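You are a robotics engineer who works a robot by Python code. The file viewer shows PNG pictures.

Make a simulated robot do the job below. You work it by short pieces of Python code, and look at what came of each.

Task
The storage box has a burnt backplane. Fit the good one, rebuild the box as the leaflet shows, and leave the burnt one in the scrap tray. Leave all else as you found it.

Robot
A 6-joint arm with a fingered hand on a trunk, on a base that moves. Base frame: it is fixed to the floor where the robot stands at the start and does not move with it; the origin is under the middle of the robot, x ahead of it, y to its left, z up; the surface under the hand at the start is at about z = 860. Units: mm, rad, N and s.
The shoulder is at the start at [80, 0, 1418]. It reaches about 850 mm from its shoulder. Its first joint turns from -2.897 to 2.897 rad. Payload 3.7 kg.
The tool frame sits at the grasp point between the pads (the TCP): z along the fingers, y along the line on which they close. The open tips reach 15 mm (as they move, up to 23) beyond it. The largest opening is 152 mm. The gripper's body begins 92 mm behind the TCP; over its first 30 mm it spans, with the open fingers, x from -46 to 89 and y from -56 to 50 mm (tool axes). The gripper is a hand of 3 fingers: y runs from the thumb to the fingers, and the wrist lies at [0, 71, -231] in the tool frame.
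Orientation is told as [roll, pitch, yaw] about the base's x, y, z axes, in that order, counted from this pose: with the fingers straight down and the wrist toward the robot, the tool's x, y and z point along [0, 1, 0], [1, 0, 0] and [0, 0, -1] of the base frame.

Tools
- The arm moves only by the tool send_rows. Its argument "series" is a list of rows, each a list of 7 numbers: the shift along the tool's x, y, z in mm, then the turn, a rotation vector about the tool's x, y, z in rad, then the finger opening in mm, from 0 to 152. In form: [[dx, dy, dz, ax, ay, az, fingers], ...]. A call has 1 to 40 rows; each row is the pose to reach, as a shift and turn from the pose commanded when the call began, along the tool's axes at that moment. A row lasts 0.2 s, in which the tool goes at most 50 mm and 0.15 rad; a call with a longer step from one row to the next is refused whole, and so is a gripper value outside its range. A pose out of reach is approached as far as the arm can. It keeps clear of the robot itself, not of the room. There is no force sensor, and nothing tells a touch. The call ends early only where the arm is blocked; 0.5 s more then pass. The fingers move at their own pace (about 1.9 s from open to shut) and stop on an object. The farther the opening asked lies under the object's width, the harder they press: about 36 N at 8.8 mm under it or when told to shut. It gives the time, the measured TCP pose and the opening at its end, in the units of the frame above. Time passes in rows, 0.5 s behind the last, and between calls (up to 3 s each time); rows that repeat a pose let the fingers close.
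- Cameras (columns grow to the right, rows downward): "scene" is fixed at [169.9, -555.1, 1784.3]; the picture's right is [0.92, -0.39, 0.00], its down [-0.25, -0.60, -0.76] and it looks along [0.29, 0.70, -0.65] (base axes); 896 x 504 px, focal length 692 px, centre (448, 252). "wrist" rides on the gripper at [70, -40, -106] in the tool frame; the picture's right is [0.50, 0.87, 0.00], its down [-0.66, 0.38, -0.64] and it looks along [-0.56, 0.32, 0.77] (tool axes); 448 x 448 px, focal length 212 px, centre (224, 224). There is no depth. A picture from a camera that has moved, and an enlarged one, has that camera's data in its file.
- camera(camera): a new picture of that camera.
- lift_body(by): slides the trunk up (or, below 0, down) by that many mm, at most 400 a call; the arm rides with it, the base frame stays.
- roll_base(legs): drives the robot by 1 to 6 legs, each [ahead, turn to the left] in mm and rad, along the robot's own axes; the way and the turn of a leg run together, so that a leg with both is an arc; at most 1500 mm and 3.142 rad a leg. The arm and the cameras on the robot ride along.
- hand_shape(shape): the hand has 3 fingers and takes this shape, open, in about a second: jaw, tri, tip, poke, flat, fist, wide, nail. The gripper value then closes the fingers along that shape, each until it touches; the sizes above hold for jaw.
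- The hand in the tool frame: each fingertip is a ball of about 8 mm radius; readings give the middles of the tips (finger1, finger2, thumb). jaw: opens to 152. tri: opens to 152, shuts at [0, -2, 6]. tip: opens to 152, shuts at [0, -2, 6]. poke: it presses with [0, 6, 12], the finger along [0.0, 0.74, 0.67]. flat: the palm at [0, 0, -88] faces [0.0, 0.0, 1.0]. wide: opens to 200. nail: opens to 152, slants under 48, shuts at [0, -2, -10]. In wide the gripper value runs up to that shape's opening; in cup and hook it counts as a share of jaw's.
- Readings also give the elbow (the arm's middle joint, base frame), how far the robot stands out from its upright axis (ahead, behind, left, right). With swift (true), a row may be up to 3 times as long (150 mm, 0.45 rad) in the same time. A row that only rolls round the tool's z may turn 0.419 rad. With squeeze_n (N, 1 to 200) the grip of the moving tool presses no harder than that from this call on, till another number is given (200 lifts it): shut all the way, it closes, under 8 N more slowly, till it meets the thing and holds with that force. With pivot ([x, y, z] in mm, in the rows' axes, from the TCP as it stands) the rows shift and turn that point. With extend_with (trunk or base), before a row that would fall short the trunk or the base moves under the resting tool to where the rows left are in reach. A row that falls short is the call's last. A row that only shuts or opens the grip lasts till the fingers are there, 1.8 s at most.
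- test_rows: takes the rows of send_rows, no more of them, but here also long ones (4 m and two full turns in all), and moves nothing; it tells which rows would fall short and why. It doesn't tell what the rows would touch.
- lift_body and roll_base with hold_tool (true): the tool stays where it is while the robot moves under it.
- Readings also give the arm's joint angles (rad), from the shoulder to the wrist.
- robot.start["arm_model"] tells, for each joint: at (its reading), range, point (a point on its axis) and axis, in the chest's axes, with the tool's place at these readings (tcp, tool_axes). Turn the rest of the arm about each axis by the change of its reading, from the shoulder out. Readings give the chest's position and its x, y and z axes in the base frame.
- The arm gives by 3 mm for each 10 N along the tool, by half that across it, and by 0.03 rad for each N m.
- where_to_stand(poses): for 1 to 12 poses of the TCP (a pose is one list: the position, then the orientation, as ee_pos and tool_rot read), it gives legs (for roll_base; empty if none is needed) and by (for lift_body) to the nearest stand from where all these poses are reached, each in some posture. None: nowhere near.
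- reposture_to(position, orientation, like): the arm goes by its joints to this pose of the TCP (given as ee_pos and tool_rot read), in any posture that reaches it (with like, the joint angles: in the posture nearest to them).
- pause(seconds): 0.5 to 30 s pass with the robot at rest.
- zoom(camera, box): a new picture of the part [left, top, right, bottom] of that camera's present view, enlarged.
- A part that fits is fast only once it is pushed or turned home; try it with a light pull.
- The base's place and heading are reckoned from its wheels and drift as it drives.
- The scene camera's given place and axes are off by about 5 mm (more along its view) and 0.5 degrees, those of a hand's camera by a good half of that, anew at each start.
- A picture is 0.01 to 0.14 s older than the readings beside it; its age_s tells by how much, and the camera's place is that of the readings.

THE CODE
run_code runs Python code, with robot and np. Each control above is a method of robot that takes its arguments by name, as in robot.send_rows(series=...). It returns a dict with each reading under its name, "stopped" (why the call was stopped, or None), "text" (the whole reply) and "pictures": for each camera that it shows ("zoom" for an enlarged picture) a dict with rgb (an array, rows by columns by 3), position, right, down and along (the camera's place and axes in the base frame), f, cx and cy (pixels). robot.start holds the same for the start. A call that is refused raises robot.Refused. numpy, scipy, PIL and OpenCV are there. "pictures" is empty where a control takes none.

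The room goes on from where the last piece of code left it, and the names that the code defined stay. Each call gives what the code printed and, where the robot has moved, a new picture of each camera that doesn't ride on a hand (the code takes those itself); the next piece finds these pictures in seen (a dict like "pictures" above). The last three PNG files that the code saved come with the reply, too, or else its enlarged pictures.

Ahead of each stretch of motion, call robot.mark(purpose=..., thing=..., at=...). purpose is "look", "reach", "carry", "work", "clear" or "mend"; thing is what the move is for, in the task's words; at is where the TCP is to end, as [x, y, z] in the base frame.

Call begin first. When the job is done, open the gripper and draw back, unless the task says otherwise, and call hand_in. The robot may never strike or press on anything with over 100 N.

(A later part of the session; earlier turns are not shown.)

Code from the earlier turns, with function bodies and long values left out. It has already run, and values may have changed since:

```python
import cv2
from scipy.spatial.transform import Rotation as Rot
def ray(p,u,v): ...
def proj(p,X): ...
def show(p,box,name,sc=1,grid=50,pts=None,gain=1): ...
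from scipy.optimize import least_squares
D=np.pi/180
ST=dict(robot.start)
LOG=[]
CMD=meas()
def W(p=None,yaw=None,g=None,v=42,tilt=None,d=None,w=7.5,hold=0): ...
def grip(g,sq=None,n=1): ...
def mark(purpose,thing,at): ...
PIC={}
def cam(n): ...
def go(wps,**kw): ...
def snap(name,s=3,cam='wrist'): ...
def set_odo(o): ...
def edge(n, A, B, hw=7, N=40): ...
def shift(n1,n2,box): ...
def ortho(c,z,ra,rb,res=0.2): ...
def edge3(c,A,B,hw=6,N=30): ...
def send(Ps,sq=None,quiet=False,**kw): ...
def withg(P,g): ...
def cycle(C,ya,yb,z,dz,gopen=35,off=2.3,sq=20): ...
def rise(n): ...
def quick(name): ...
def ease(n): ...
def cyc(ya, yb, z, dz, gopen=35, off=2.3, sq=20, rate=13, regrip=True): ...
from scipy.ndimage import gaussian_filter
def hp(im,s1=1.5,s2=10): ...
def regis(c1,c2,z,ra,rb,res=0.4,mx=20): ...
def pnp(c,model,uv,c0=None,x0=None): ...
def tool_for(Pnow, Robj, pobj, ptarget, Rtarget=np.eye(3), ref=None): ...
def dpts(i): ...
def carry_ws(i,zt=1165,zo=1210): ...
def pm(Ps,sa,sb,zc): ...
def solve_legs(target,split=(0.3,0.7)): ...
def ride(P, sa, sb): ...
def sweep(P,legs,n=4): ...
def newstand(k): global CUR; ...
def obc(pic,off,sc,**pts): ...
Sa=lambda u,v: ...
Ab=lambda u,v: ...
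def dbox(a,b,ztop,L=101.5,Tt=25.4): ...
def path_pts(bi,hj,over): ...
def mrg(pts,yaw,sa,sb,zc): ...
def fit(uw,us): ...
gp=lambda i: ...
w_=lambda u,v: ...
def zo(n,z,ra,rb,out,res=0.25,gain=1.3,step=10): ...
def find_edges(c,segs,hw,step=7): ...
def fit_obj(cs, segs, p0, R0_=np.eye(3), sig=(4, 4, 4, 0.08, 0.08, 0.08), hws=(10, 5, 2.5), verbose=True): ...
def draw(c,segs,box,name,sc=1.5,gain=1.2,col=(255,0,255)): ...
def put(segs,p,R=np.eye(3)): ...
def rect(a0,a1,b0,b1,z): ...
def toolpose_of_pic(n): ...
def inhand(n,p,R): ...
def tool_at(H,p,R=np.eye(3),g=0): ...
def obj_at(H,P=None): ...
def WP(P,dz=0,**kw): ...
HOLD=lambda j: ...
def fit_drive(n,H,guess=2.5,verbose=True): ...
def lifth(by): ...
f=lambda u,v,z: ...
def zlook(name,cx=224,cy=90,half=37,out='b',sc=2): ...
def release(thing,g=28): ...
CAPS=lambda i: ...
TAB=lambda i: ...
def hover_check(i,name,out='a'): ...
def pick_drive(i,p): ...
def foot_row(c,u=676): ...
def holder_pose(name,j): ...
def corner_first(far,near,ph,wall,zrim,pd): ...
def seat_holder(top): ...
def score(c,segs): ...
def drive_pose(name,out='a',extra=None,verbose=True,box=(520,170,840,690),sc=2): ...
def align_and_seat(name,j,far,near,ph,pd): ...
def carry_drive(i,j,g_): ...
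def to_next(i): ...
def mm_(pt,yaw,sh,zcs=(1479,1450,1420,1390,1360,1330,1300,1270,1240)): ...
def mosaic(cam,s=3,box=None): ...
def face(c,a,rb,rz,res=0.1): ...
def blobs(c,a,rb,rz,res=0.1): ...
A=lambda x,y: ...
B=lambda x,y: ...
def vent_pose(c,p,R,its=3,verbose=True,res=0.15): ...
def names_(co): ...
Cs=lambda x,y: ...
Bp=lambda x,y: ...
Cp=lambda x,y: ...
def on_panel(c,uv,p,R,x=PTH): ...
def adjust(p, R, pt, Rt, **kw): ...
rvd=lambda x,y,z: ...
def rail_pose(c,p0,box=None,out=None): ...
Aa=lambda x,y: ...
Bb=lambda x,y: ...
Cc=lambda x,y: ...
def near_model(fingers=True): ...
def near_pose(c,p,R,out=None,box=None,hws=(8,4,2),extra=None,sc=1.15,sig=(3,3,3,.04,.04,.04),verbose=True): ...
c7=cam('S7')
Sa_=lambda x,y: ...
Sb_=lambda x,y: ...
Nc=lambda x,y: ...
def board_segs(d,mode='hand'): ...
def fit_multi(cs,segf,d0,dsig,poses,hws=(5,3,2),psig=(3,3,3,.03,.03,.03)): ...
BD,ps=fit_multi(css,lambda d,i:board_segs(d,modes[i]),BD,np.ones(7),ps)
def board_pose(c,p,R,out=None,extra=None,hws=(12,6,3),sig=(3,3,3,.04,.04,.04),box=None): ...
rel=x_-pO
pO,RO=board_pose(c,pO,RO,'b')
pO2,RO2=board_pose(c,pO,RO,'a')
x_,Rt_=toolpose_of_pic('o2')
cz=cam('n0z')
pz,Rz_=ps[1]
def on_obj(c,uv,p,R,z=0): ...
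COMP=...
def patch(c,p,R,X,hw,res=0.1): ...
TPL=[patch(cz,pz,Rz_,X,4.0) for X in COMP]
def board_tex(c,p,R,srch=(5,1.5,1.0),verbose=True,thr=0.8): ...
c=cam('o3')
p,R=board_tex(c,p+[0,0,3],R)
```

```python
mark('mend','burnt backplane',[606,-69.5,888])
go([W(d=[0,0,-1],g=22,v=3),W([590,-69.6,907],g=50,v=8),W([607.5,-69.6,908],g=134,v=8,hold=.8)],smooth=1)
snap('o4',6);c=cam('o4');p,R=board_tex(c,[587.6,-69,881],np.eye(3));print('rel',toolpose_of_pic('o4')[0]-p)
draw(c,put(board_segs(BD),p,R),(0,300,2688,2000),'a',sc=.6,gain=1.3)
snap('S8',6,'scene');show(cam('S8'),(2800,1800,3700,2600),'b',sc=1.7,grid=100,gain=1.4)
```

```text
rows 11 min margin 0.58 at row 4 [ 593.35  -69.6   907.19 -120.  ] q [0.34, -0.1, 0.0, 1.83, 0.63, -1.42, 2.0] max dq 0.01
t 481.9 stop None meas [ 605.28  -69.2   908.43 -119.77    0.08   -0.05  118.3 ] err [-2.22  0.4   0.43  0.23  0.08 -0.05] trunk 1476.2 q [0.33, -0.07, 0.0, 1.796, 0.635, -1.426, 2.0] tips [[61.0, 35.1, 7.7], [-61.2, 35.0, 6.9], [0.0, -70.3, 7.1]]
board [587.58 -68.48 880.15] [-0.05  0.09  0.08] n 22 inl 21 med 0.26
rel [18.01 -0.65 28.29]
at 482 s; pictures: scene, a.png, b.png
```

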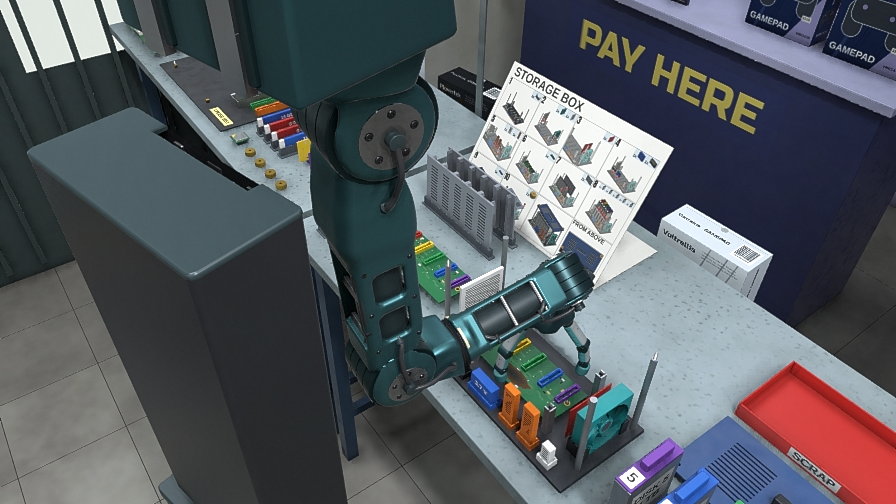

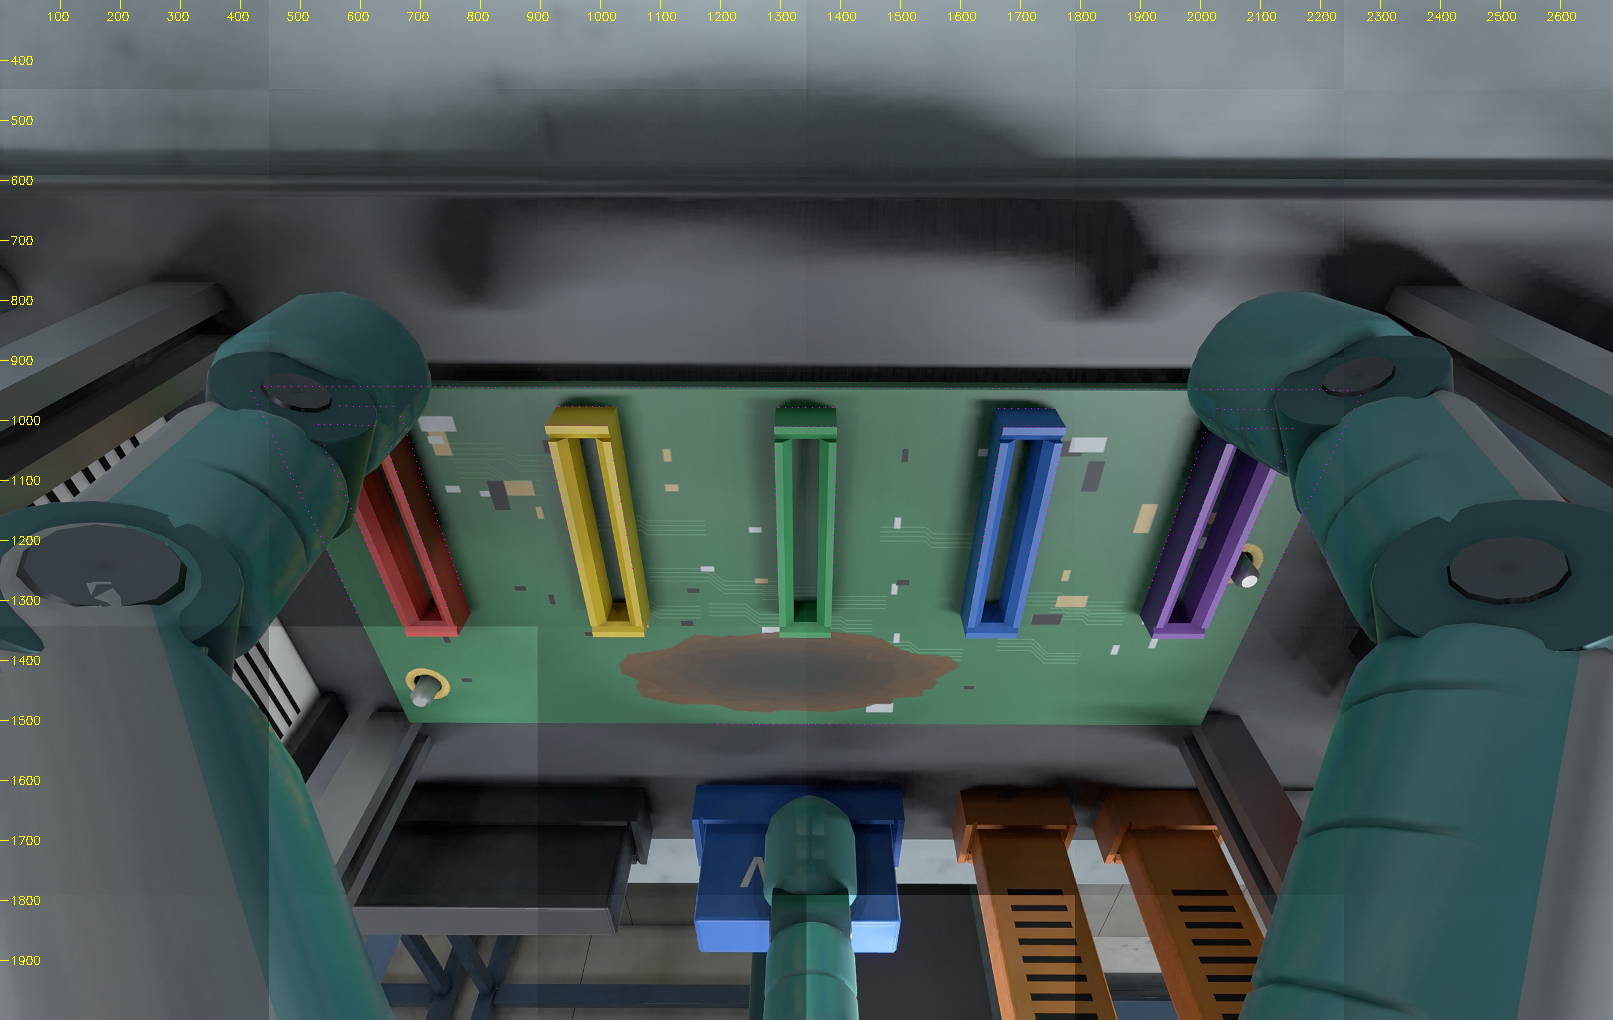

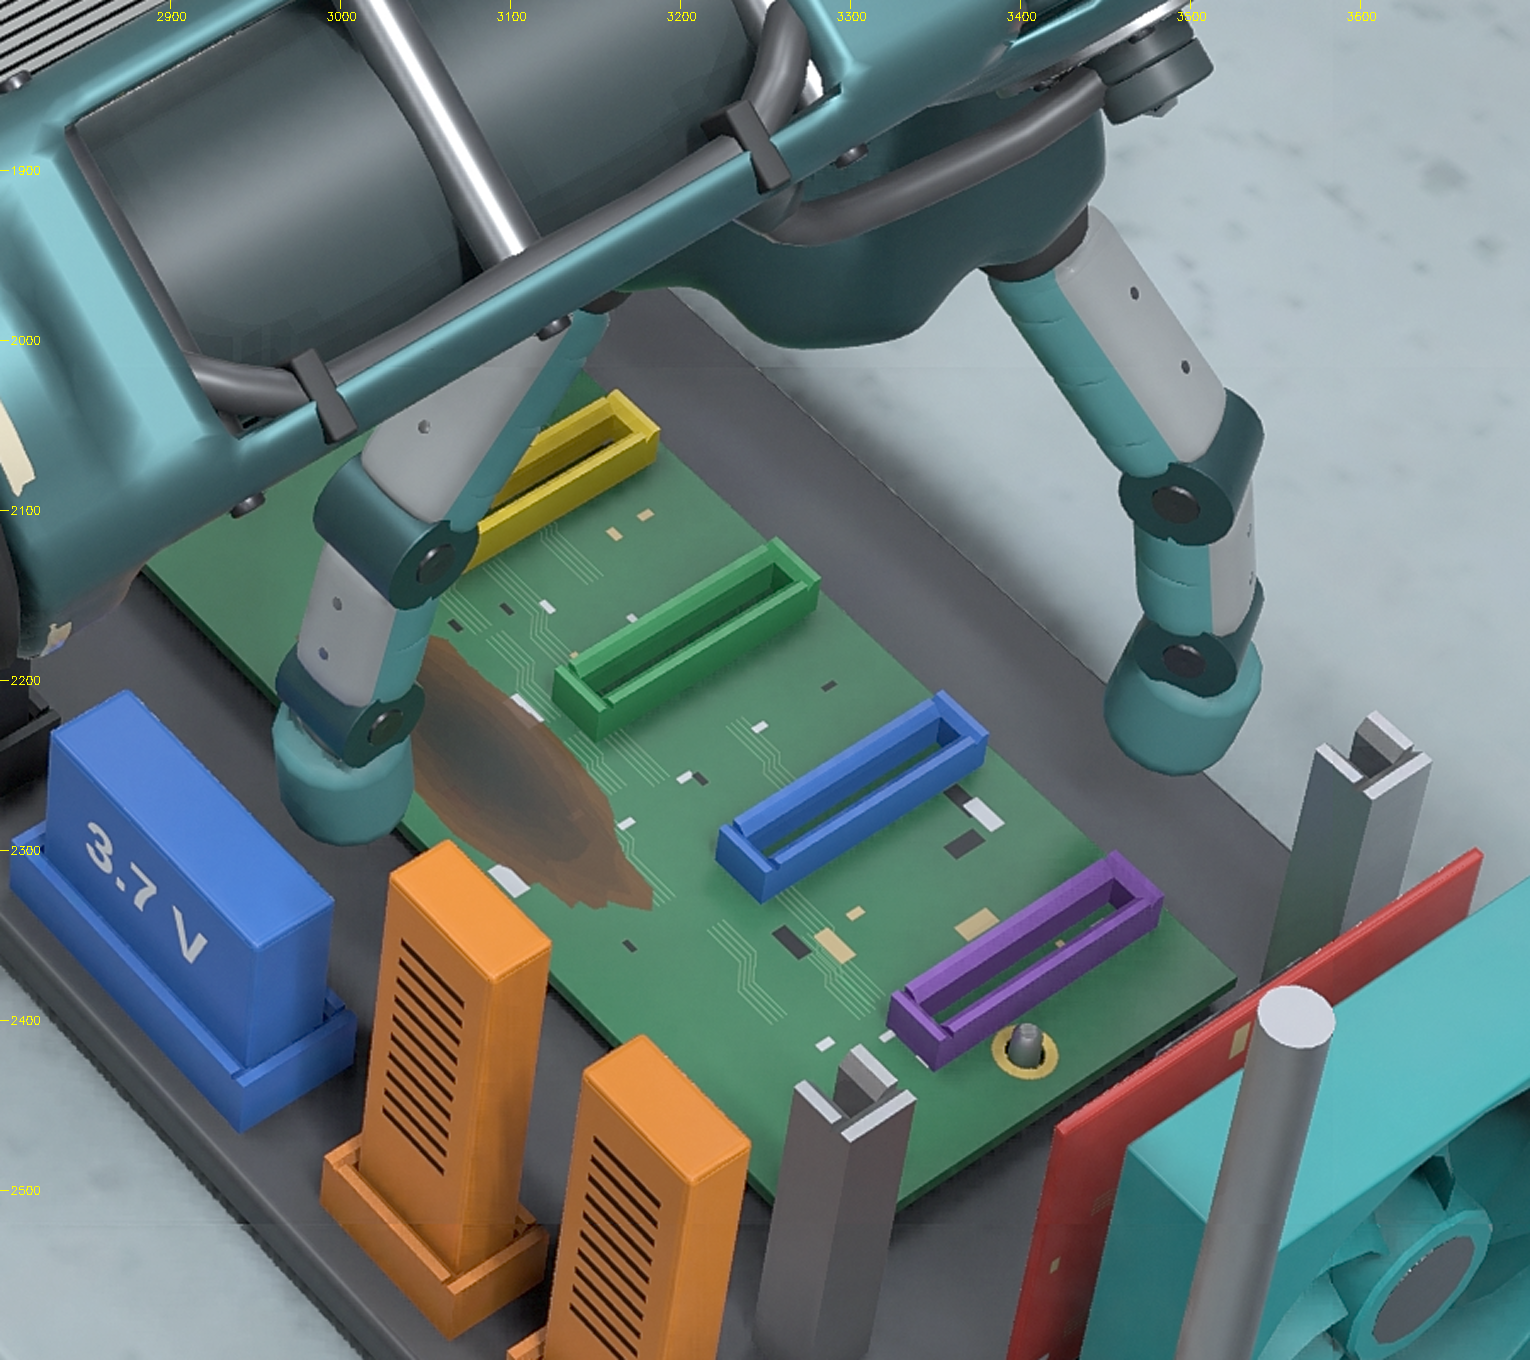

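```python
mark('reach','burnt backplane',[606.3,-69,888])
go([W(d=[0.6,0.3,-15],v=8),W(d=[0,0,-7.6],v=3.5,hold=.2)],smooth=1)
snap('o5',6);c=cam('o5');p,R=board_tex(c,p,R);print('rel',toolpose_of_pic('o5')[0]-p)
draw(c,put(board_segs(BD),p,R),(0,500,2688,2000),'b',sc=.6,gain=1.3)
rel=toolpose_of_pic('o5')[0]-p;assert rel[2]<10.5
grip(0,sq=10,n=1)
snap('o6',6);c=cam('o6');p,R=board_tex(c,p,R);print('rel',toolpose_of_pic('o6')[0]-p,np.linalg.norm(np.array(ST['fingertips'])[:,:2],axis=1))
draw(c,put(board_segs(BD),p,R),(0,500,2688,2000),'a',sc=.6,gain=1.3)
```

```text
rows 6 min margin 0.60 at row 0 [ 607.64  -69.53  904.6  -120.  ] q [0.33, -0.06, 0.0, 1.77, 0.63, -1.41, 2.0] max dq 0.03
t 483.6 stop None meas [ 606.72  -68.57  886.72 -119.77    0.09   -0.1   131.2 ] err [-1.38  0.73  1.32  0.23  0.09 -0.1 ] trunk 1476.2 q [0.328, -0.066, 0.0, 1.71, 0.644, -1.358, 1.951] tips [[64.1, 37.2, 6.5], [-63.9, 36.7, 5.7], [0.2, -74.9, 5.5]]
board [588.22 -68.57 880.32] [-0.02  0.04  0.07] n 21 inl 20 med 0.26
rel [18.43  0.08  6.47]
t 484.9 stop None meas [ 607.87  -69.49  887.05 -119.85   -0.15   -0.26  114.  ] err [-0.23 -0.19  1.65  0.15 -0.15 -0.26] trunk 1476.2 q [0.326, -0.066, 0.0, 1.71, 0.639, -1.354, 1.951] tips [[54.2, 30.9, 6.0], [-61.2, 34.9, 4.2], [0.0, -63.5, 6.6]]
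board [588.12 -68.68 880.38] [-0.04  0.06  0.1 ] n 18 inl 17 med 0.27
rel [19.76 -0.67  6.67] [62.39 70.45 63.5 ]
at 485 s; pictures: scene, b.png, a.png
```

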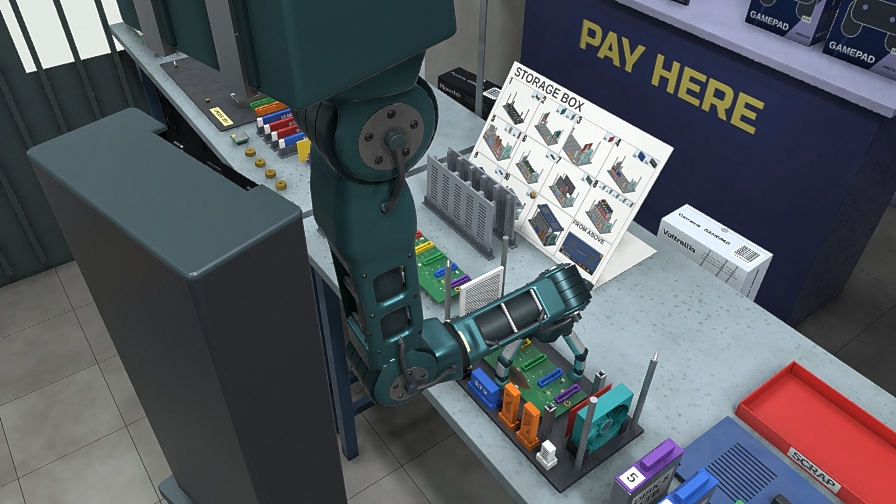

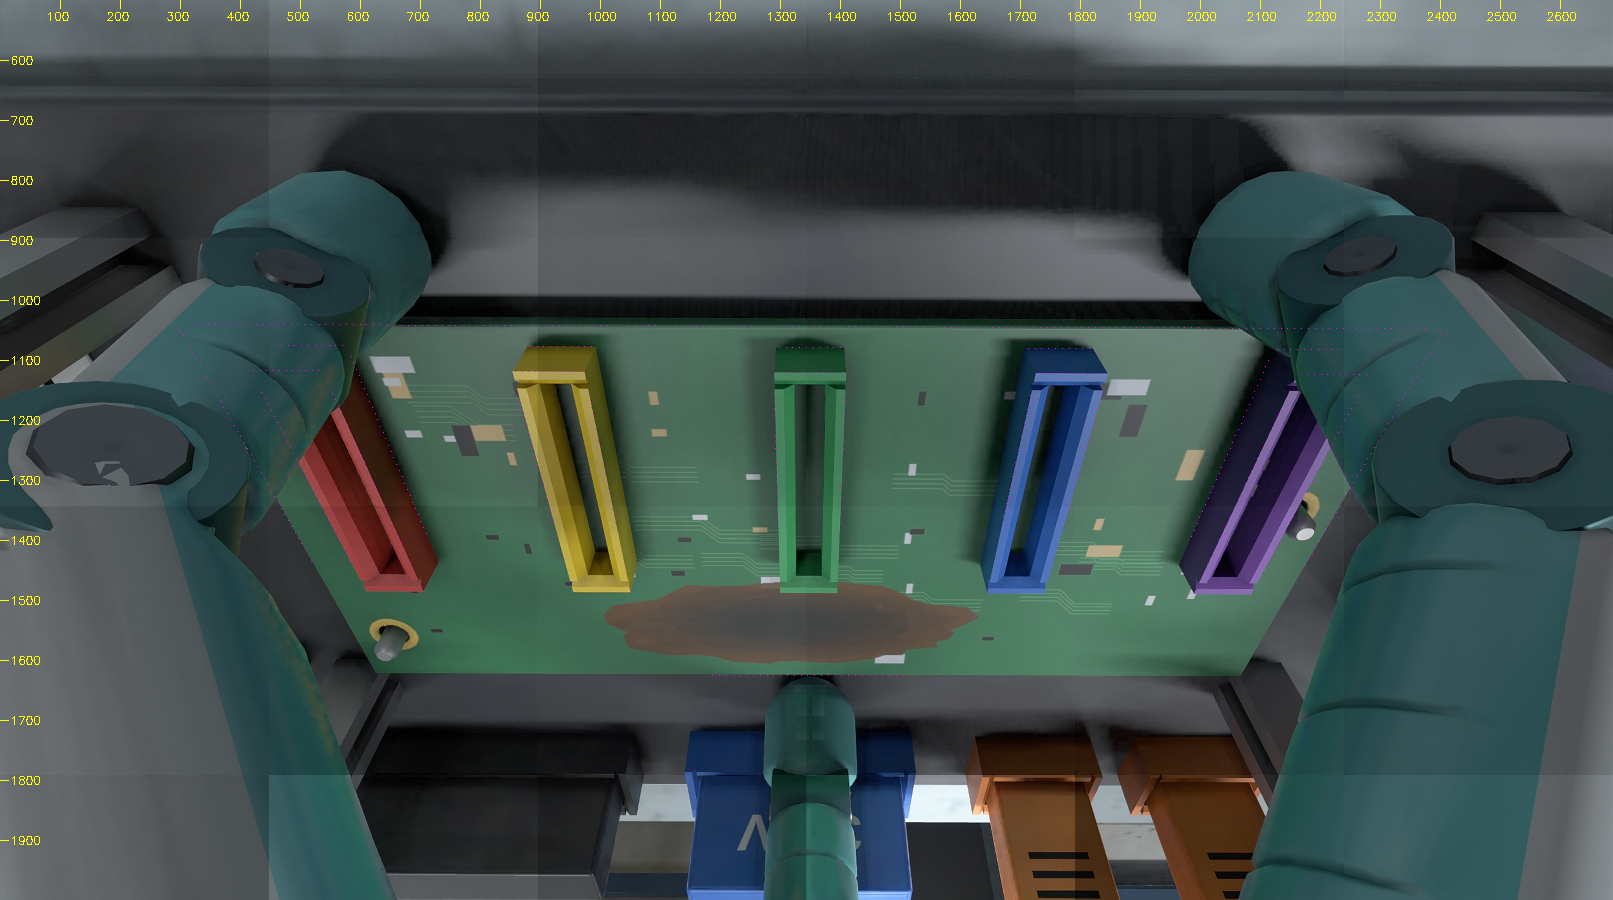

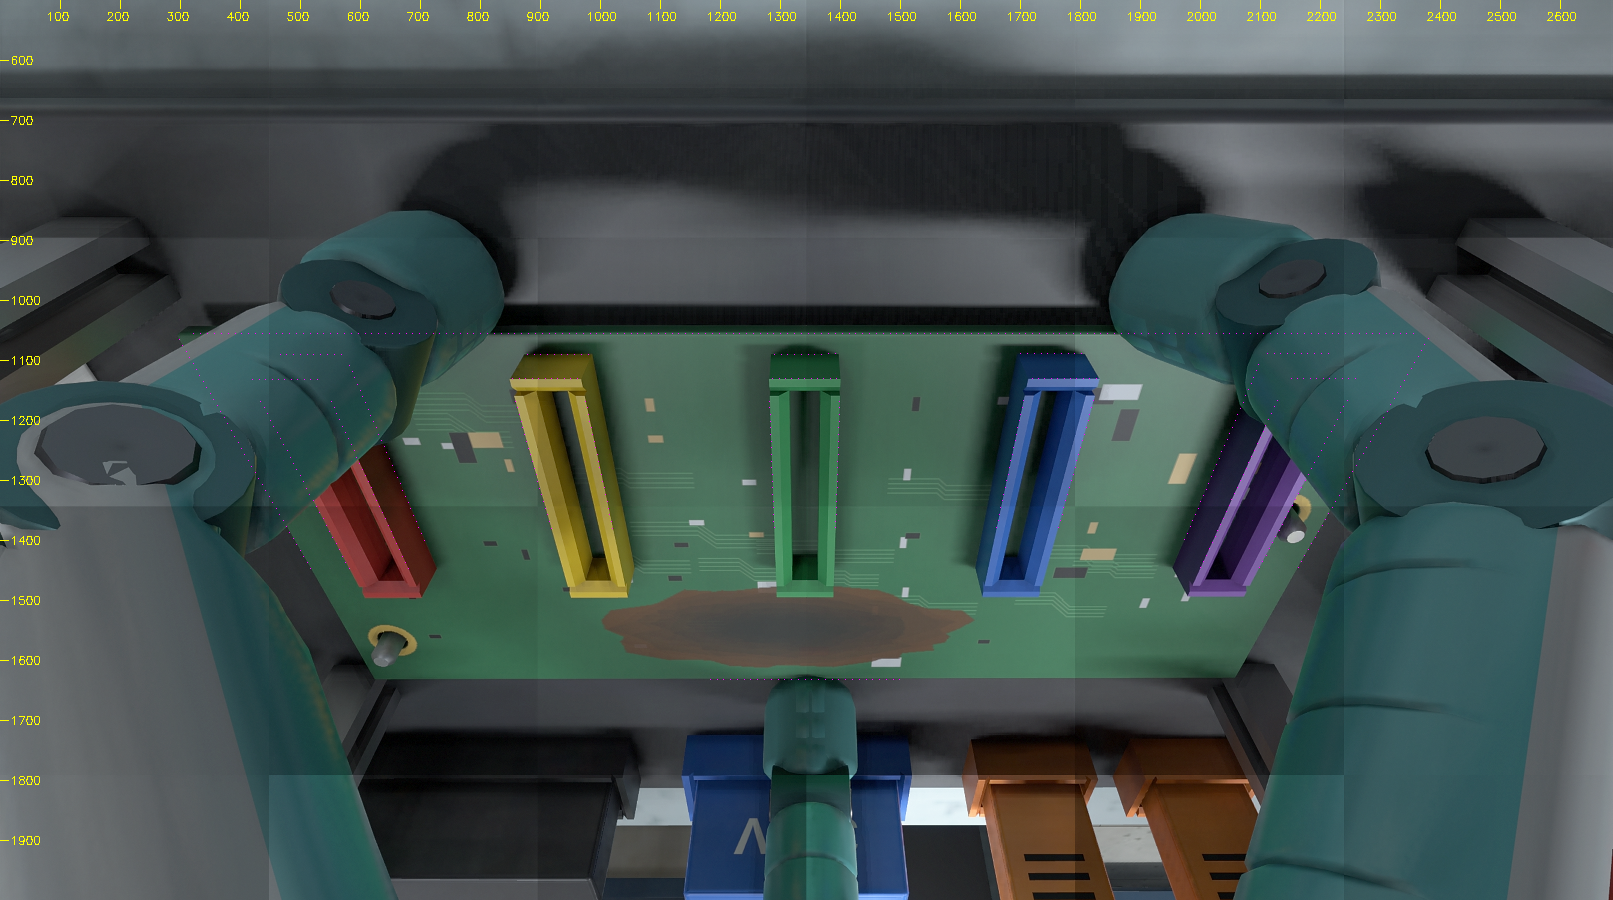

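```python
H=inhand('o6',p,R);pSeat6,RSeat6=p.copy(),R.copy()
mark('work','burnt backplane',CMD[:3]+[0,0,18])
go([W(d=[0,0,7],v=2.5)],smooth=.6)
snap('o7',6);c=cam('o7');p,R=board_tex(c,*obj_at(H));rel=toolpose_of_pic('o7')[0]-p;print('rel',rel,np.linalg.norm(np.array(ST['fingertips'])[:,:2],axis=1))
draw(c,put(board_segs(BD),p,R),(0,500,2688,2000),'b',sc=.6,gain=1.3)
assert rel[2]<8.3 and np.abs(Rot.from_matrix(R).as_rotvec()/D).max()<1.5
go([W(d=[0,0,14],v=4)],smooth=.6)
snap('o8',6);c=cam('o8');p,R=board_tex(c,*obj_at(inhand('o7',p,R)));rel=toolpose_of_pic('o8')[0]-p;print('rel',rel,np.linalg.norm(np.array(ST['fingertips'])[:,:2],axis=1))
draw(c,put(board_segs(BD),p,R),(0,500,2688,2000),'a',sc=.6,gain=1.3)
```

```text
rows 4 min margin 0.63 at row 3 [ 608.1  -69.3  892.4 -120. ] q [0.33, -0.06, 0.0, 1.72, 0.64, -1.37, 1.97] max dq 0.01
t 486.2 stop None meas [ 608.19  -69.38  893.43 -119.51    0.1    -0.17  100.6 ] err [ 0.09 -0.08  1.03  0.49  0.1  -0.17] trunk 1475.7 q [0.332, -0.068, 0.0, 1.74, 0.642, -1.384, 1.96] tips [[45.4, 27.2, 5.4], [-53.2, 30.9, 6.7], [-0.2, -52.1, 6.0]]
board [587.3  -68.36 879.98] [-0.06 -0.24  0.13] n 15 inl 13 med 0.28
rel [20.66 -1.22 13.62] [52.92 61.52 52.1 ]
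Traceback (most recent call last):
  File "code141", line 6, in <module>
    assert rel[2]<8.3 and np.abs(Rot.from_matrix(R).as_rotvec()/D).max()<1.5
           ^^^^^^^^^^^^^^^^^^^^^^^^^^^^^^^^^^^^^^^^^^^^^^^^^^^^^^^^^^^^^^^^^
AssertionError
at 486 s; pictures: scene, b.png
```

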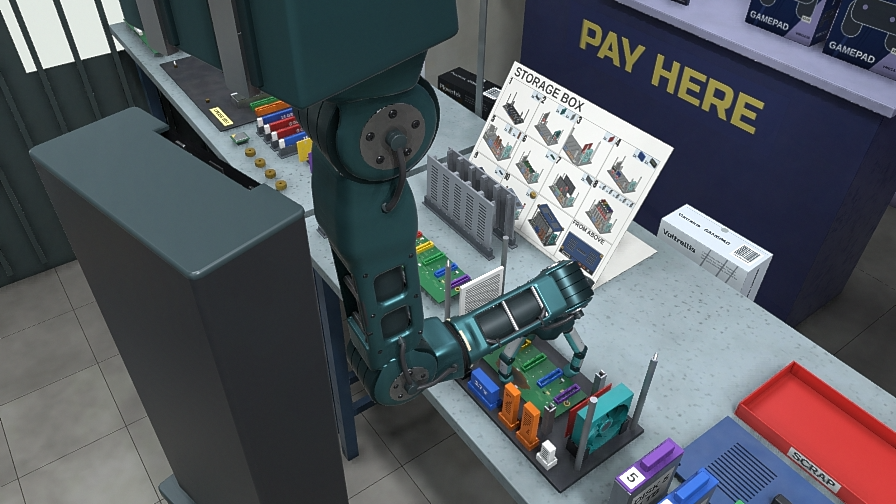

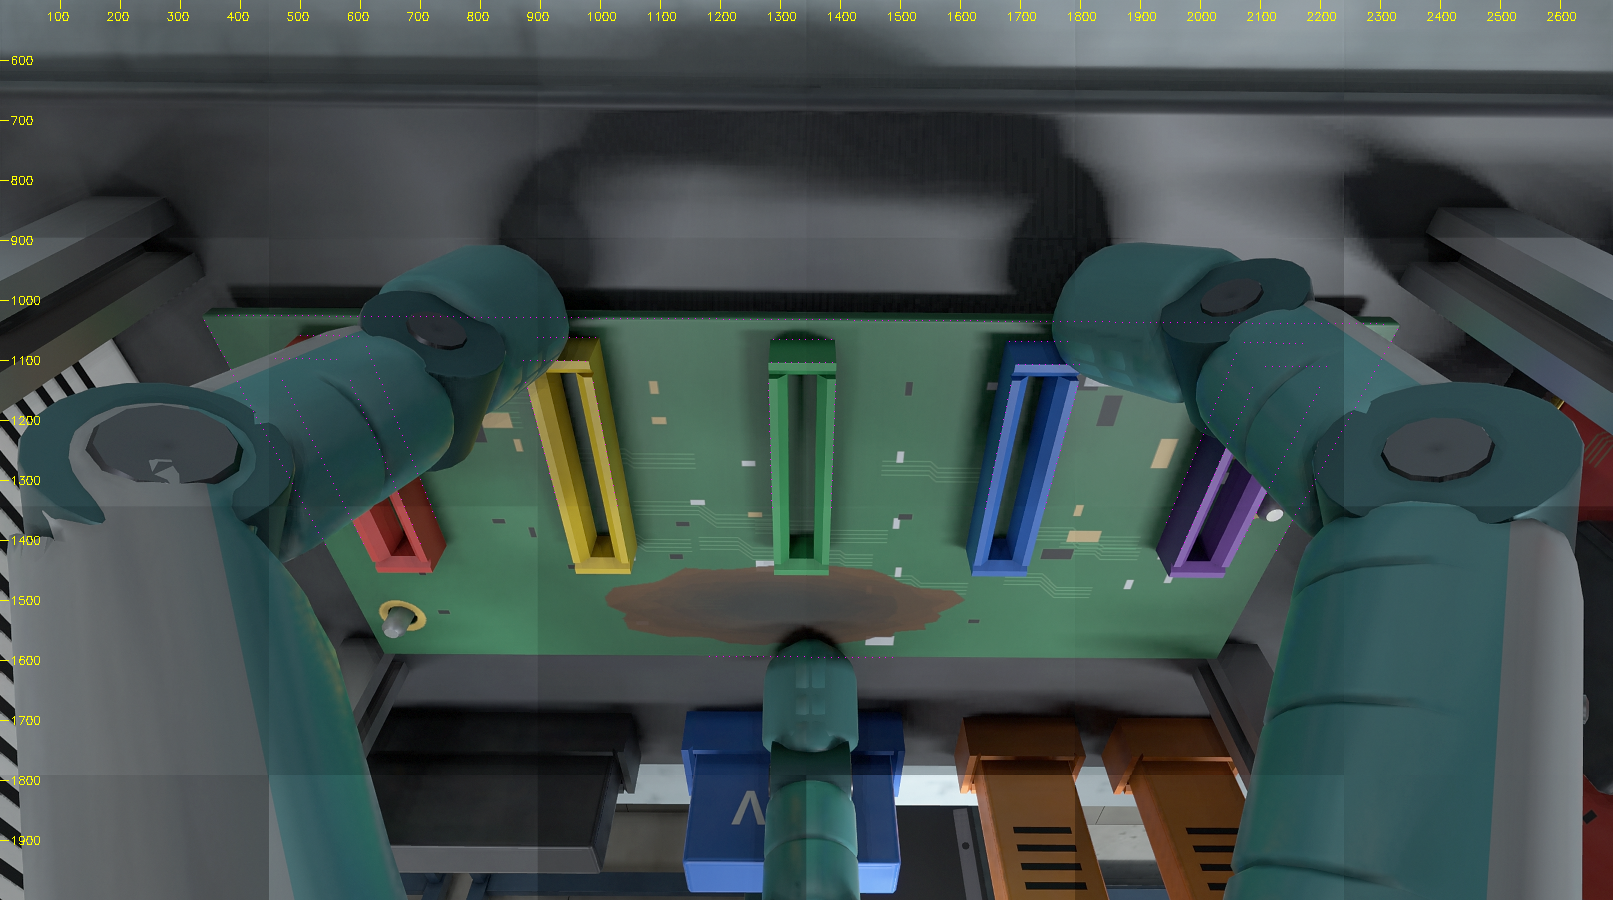

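```python
snap('S9',6,'scene')
def shift_(n1,n2,X,hw=22):
    u=proj(cam(n1),X).round().astype(int);g=lambda n,h:np.log(PIC[n]['rgb'][u[1]-h:u[1]+h,u[0]-h:u[0]+h].astype(np.float32).mean(2)+5)
    a_,b_=g(n1,hw),g(n2,hw+8);a_=gaussian_filter(a_,1)-gaussian_filter(a_,5);b_=gaussian_filter(b_,1)-gaussian_filter(b_,5)
    m_=cv2.matchTemplate(b_,a_[6:-6,6:-6],cv2.TM_CCOEFF_NORMED);i,j=np.unravel_index(m_.argmax(),m_.shape)
    if not(0<i<m_.shape[0]-1 and 0<j<m_.shape[1]-1): return None
    di=.5*(m_[i-1,j]-m_[i+1,j])/(m_[i-1,j]-2*m_[i,j]+m_[i+1,j]);dj=.5*(m_[i,j-1]-m_[i,j+1])/(m_[i,j-1]-2*m_[i,j]+m_[i,j+1])
    return np.array([j+dj-14,i+di-14,m_[i,j]])
for nm,X in [('purple near',[579.5,-150,885]),('blue near',[579.5,-110,885]),('green near',[579.5,-70,885]),('tan',[569,-129,880]),('FR corner',[631,-169,880]),('channel',[536,-178,936]),('orange',[505,-125,950])]:
    print(nm,shift_('S7','S8',np.array(X,float)),shift_('S7','S9',np.array(X,float)))
X=np.array([590,-130,880.]);print([ (proj(c7,X+d_)-proj(c7,X)).round(2) for d_ in np.eye(3)])
for s_ in LOG[-14:]: print(s_['t'],s_['finger_gap'],s_['fingertips'],s_['ee_pos'])
print(robot.start['text'][:1500] if 'text' in robot.start else '')
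```

```text
purple near [ 0.91 -3.13  0.99] [-1.95 -1.83  0.99]
blue near [ 0.75 -2.83  0.99] [-2.05 -1.84  0.99]
green near [ 0.75 -2.83  0.98] [-1.97 -1.93  0.98]
tan [ 0.94 -3.01  0.97] [-2.01 -1.9   0.95]
FR corner [ 0.03 -3.04  0.93] [-1.93 -2.05  0.92]
channel [-0.02  0.01  1.  ] [-0.01  0.01  1.  ]
orange [ 0.63 -3.    0.88] [-0.89 -1.16  0.95]
[array([ 2.73, -1.76]), array([-2.55, -2.43]), array([ 0.42, -2.31])]
464.1 10.7 [[11.0, 6.5, 5.2], [-7.1, 3.4, 5.3], [0.2, -13.3, 4.5]] [626.8, 495.7, 1002.3]
465.8 10.7 [[11.0, 6.5, 5.2], [-7.1, 3.4, 5.3], [0.2, -13.3, 4.5]] [625.9, 497.2, 990.7]
467.1 10.7 [[11.0, 6.5, 5.2], [-7.7, 4.4, 4.7], [0.2, -13.3, 4.5]] [627.8, 497.5, 977.5]
468.4 29.2 [[19.8, 11.0, 5.5], [-17.8, 11.0, 6.2], [0.2, -21.9, 6.1]] [628.0, 496.3, 976.1]
469.9 29.1 [[19.8, 11.0, 5.5], [-18.9, 10.7, 5.7], [0.2, -21.9, 6.1]] [627.0, 496.4, 1057.1]
474.0 29.1 [[19.8, 11.0, 5.5], [-18.9, 10.7, 5.7], [0.2, -21.9, 6.1]] [580.2, 70.9, 922.0]
475.3 28.9 [[19.8, 11.0, 5.5], [-18.9, 10.7, 5.7], [0.2, -21.9, 6.1]] [581.7, 71.4, 894.9]
476.5 21.1 [[15.1, 8.3, 5.5], [-15.6, 8.3, 5.7], [-0.1, -17.2, 4.6]] [581.3, 71.4, 893.2]
477.4 9.4 [[11.4, 6.7, 6.0], [-10.7, 5.3, 5.9], [0.5, -14.9, 5.6]] [581.3, 71.6, 895.0]
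478.6 9.6 [[9.6, 5.2, 4.9], [-4.1, 2.8, 2.5], [0.7, -8.7, 4.0]] [581.0, 70.2, 899.5]
481.9 118.3 [[61.0, 35.1, 7.7], [-61.2, 35.0, 6.9], [0.0, -70.3, 7.1]] [601.1, 76.4, 908.2]
483.6 131.2 [[64.1, 37.2, 6.5], [-63.9, 36.7, 5.7], [0.2, -74.9, 5.5]] [602.5, 77.5, 886.2]
484.9 114.0 [[54.2, 30.9, 6.0], [-61.2, 34.9, 4.2], [0.0, -63.5, 6.6]] [604.6, 76.7, 887.3]
486.2 100.6 [[45.4, 27.2, 5.4], [-53.2, 30.9, 6.7], [-0.2, -52.1, 6.0]] [604.9, 76.9, 893.3]
t: 0.0
ee_pos: [461.3, 383.8, 1068.5]
tool_rot: [0.001, -0.001, -0.001]
finger_gap: 152.1
shape: jaw
fingertips: [[73.1, 42.0, 6.2], [-72.5, 42.4, 5.9], [0.6, -83.8, 5.3]]
joint angles: [-0.703, 1.354, 0.0, 0.04, 0.459, -1.929, 0.747]
elbow: [339.4, 220.5, 1382.3]
trunk travel left (down, up): [-779.0, 61.0]
robot x, y, heading: [-0.5, 3.8, -0.003]
stands out: [594.0, 268.0, 479.0, 304.0]
chest position: [0.2, 1.0, 1418.1]
chest axes: [[1.0, 0.0, 0.0], [0.0, 1.0, -0.0001], [0.0, 0.0001, 1.0]]
at 486 s; pictures: 2023_zoom.png, 2024_zoom.png, 2025_zoom.png
```

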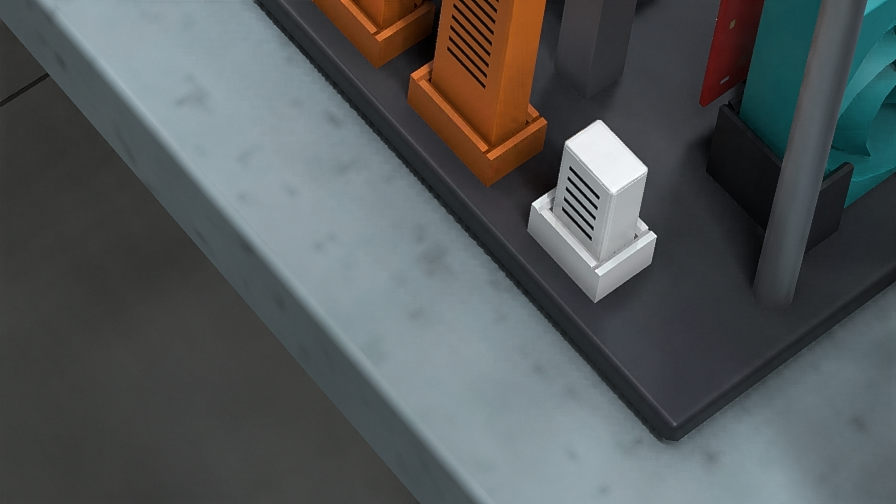

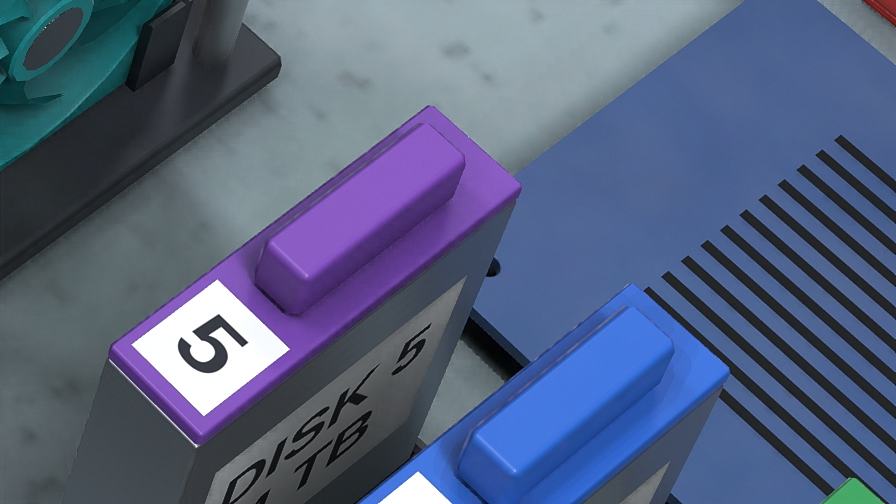

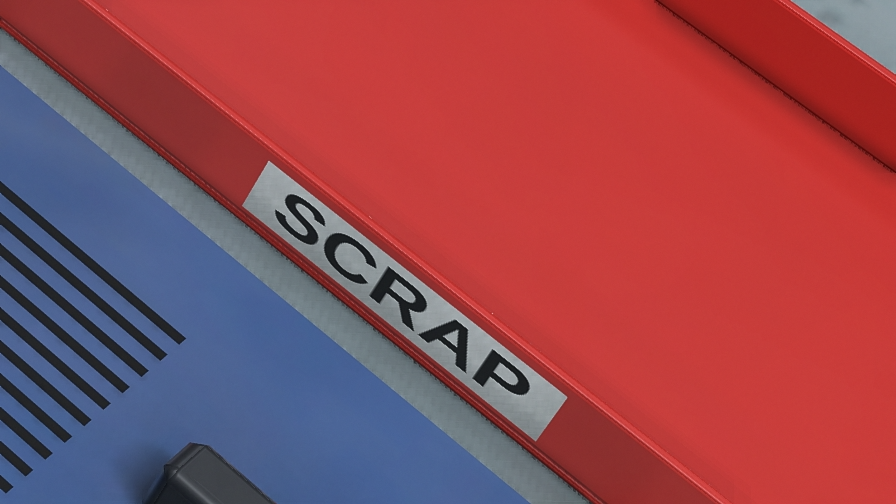

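```python
mark('mend','burnt backplane',[600.5,-68.5,893])
go([W(d=[0,0,1.5],g=115,v=3),W(d=[-7.3,1.0,0],v=3.5,hold=.3)],smooth=.8,sq=8)
snap('o8',6);c=cam('o8');p,R=board_tex(c,p,R);rel=toolpose_of_pic('o8')[0]-p;print('rel',rel,np.linalg.norm(np.array(ST['fingertips'])[:,:2],axis=1))
def tips_on(n,p,R):
    x_,Rt_=toolpose_of_pic(n);return (np.array(PIC[n]['st']['fingertips'])@Rt_.T+x_-p)@R
print(tips_on('o8',p,R))
draw(c,put(board_segs(BD),p,R),(0,500,2688,2000),'a',sc=.6,gain=1.3)
```

```text
rows 11 min margin 0.63 at row 8 [ 604.98  -68.87  893.9  -120.  ] q [0.33, -0.07, 0.0, 1.75, 0.64, -1.38, 1.97] max dq 0.01
t 489.3 stop None meas [ 600.41  -68.14  894.5  -119.78    0.16   -0.14  114.4 ] err [-0.39  0.16  0.6   0.22  0.16 -0.14] trunk 1476.5 q [0.328, -0.087, 0.0, 1.761, 0.641, -1.381, 1.969] tips [[57.4, 33.7, 5.6], [-56.0, 33.2, 6.2], [0.7, -65.7, 6.3]]
board [587.75 -68.5  880.25] [ 0.02  0.08 -0.07] n 19 inl 17 med 0.34
rel [12.81  0.15 14.24] [66.56 65.1  65.7 ]
[[ 45.98 -57.52   8.65]
 [-52.29  -0.93   7.85]
 [ 45.95  56.92   8.18]]
at 489 s; pictures: scene, a.png
```

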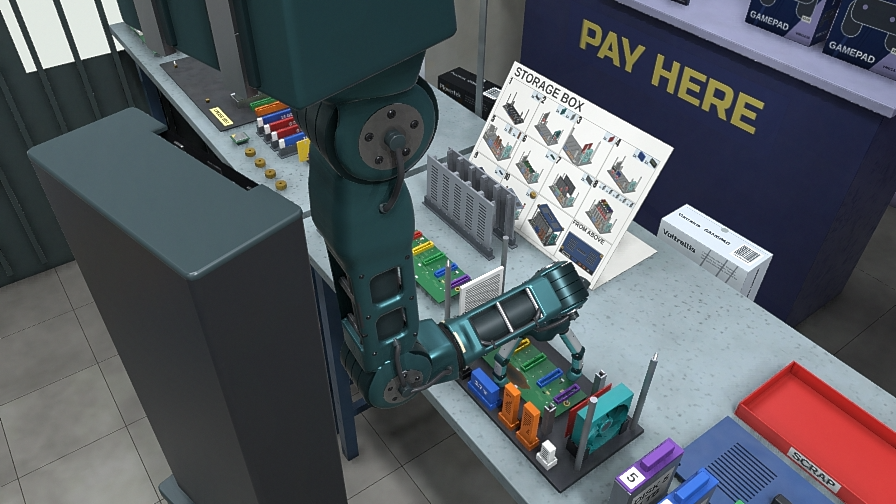

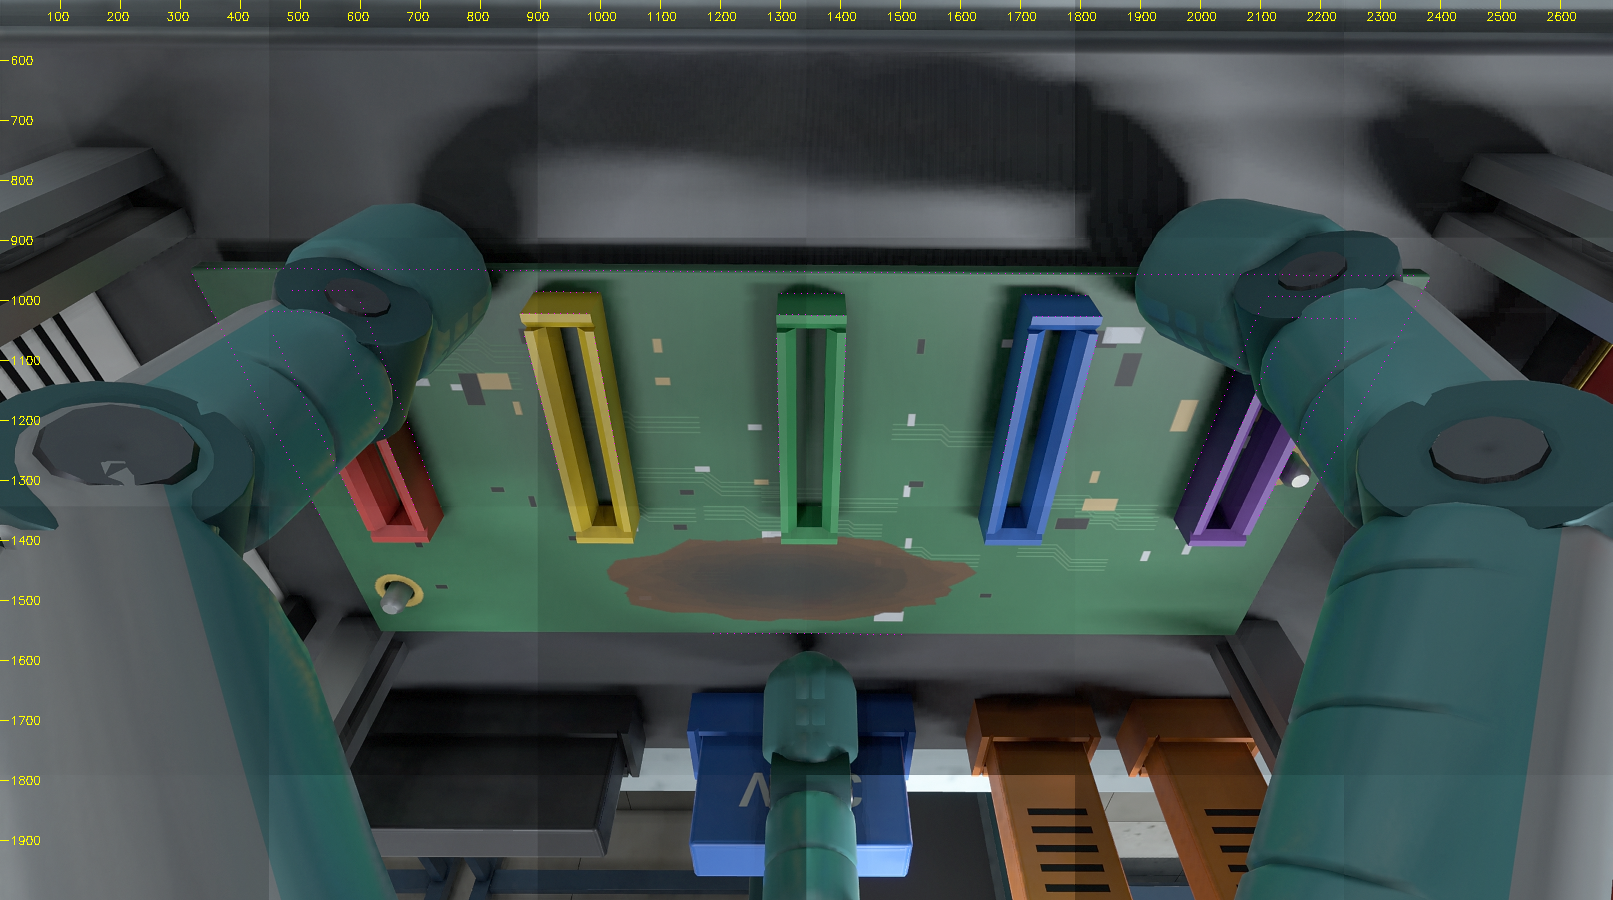

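```python
grip(0,sq=8,n=2)
snap('o9',6);c=cam('o9');p,R=board_tex(c,p,R);rel=toolpose_of_pic('o9')[0]-p;print('rel',rel,np.linalg.norm(np.array(ST['fingertips'])[:,:2],axis=1))
print(tips_on('o9',p,R))
draw(c,put(board_segs(BD),p,R),(0,500,2688,2000),'a',sc=.6,gain=1.3)
```

```text
t 490.8 stop None meas [ 598.92  -68.81  894.67 -119.8    -0.     -0.07   98.1 ] err [-1.88 -0.51  0.77  0.2  -0.   -0.07] trunk 1476.5 q [0.328, -0.089, 0.0, 1.763, 0.637, -1.382, 1.97] tips [[51.2, 28.7, 5.9], [-45.8, 27.4, 5.6], [0.5, -59.7, 5.3]]
board [587.88 -68.72 880.21] [-0.04  0.07  0.05] n 15 inl 14 med 0.38
rel [10.99 -0.37 14.56] [58.7  53.37 59.7 ]
[[ 41.14 -50.75   8.71]
 [-42.38  -1.39   8.86]
 [ 41.1   51.16   9.36]]
at 491 s; pictures: scene, a.png
```

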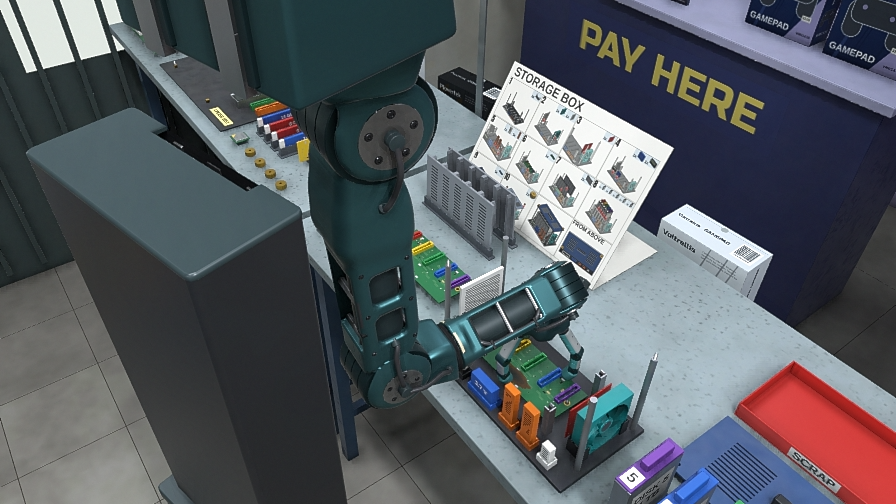

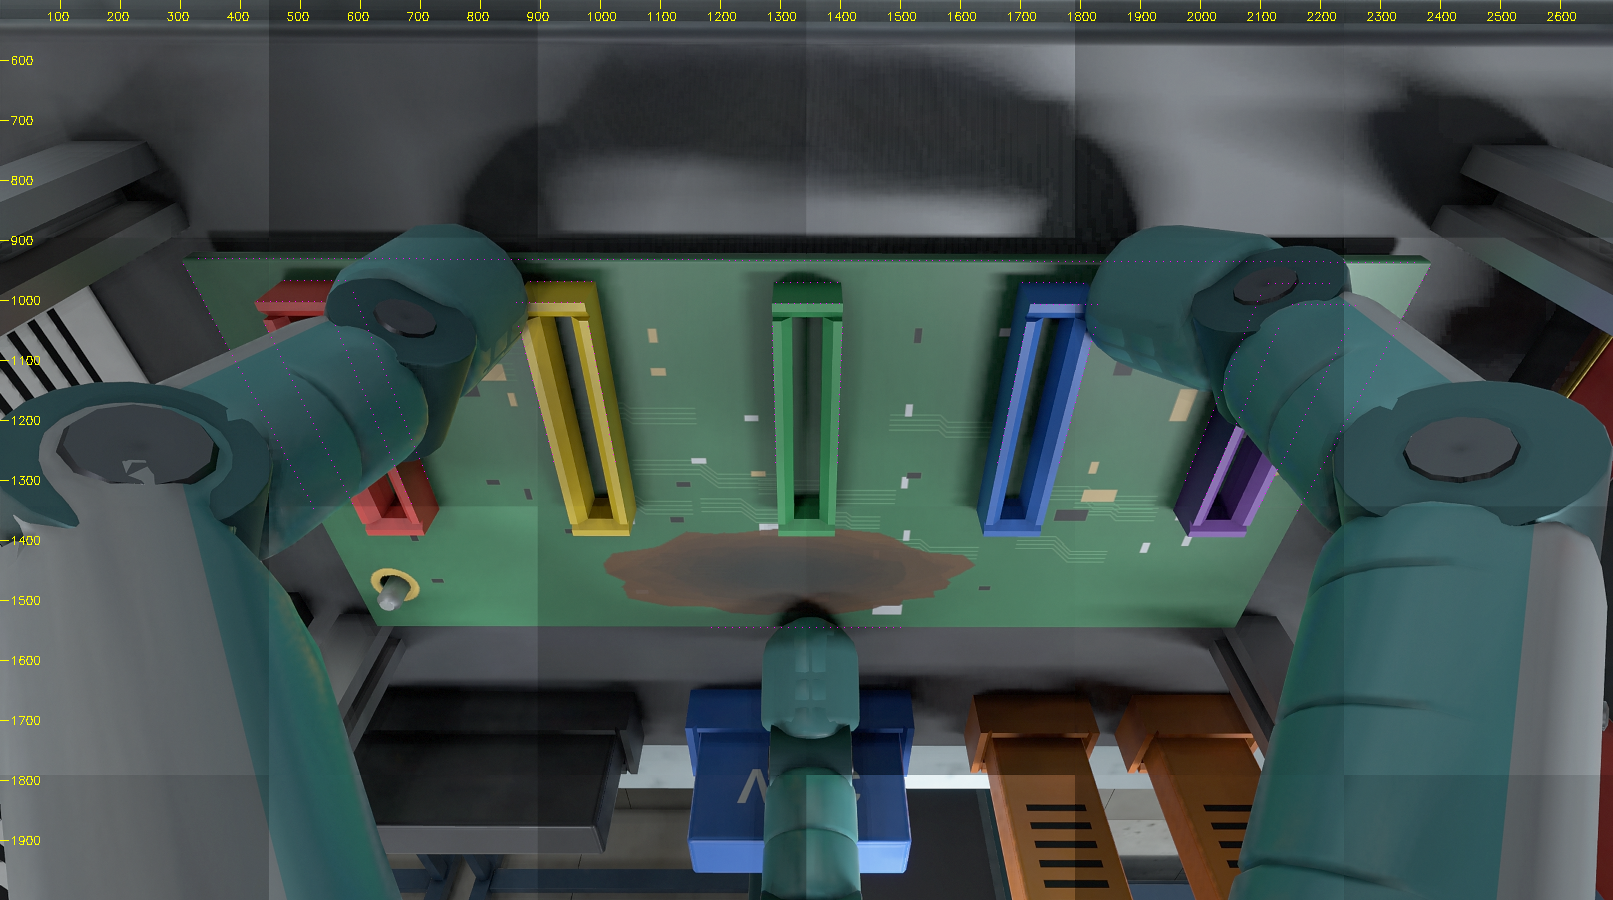

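```python
r=robot.camera(camera='wrist');print(r['text'][:400])
snap('tmp',3);c=cam('tmp');show(c,(300,400,1050,1000),'a',sc=1.5,grid=100,gain=1.3)
snap('S10',6,'scene');show(cam('S10'),(2900,1950,3600,2450),'b',sc=2,grid=100,gain=1.4)
```

```text
taken
at 491 s; pictures: a.png, b.png
```

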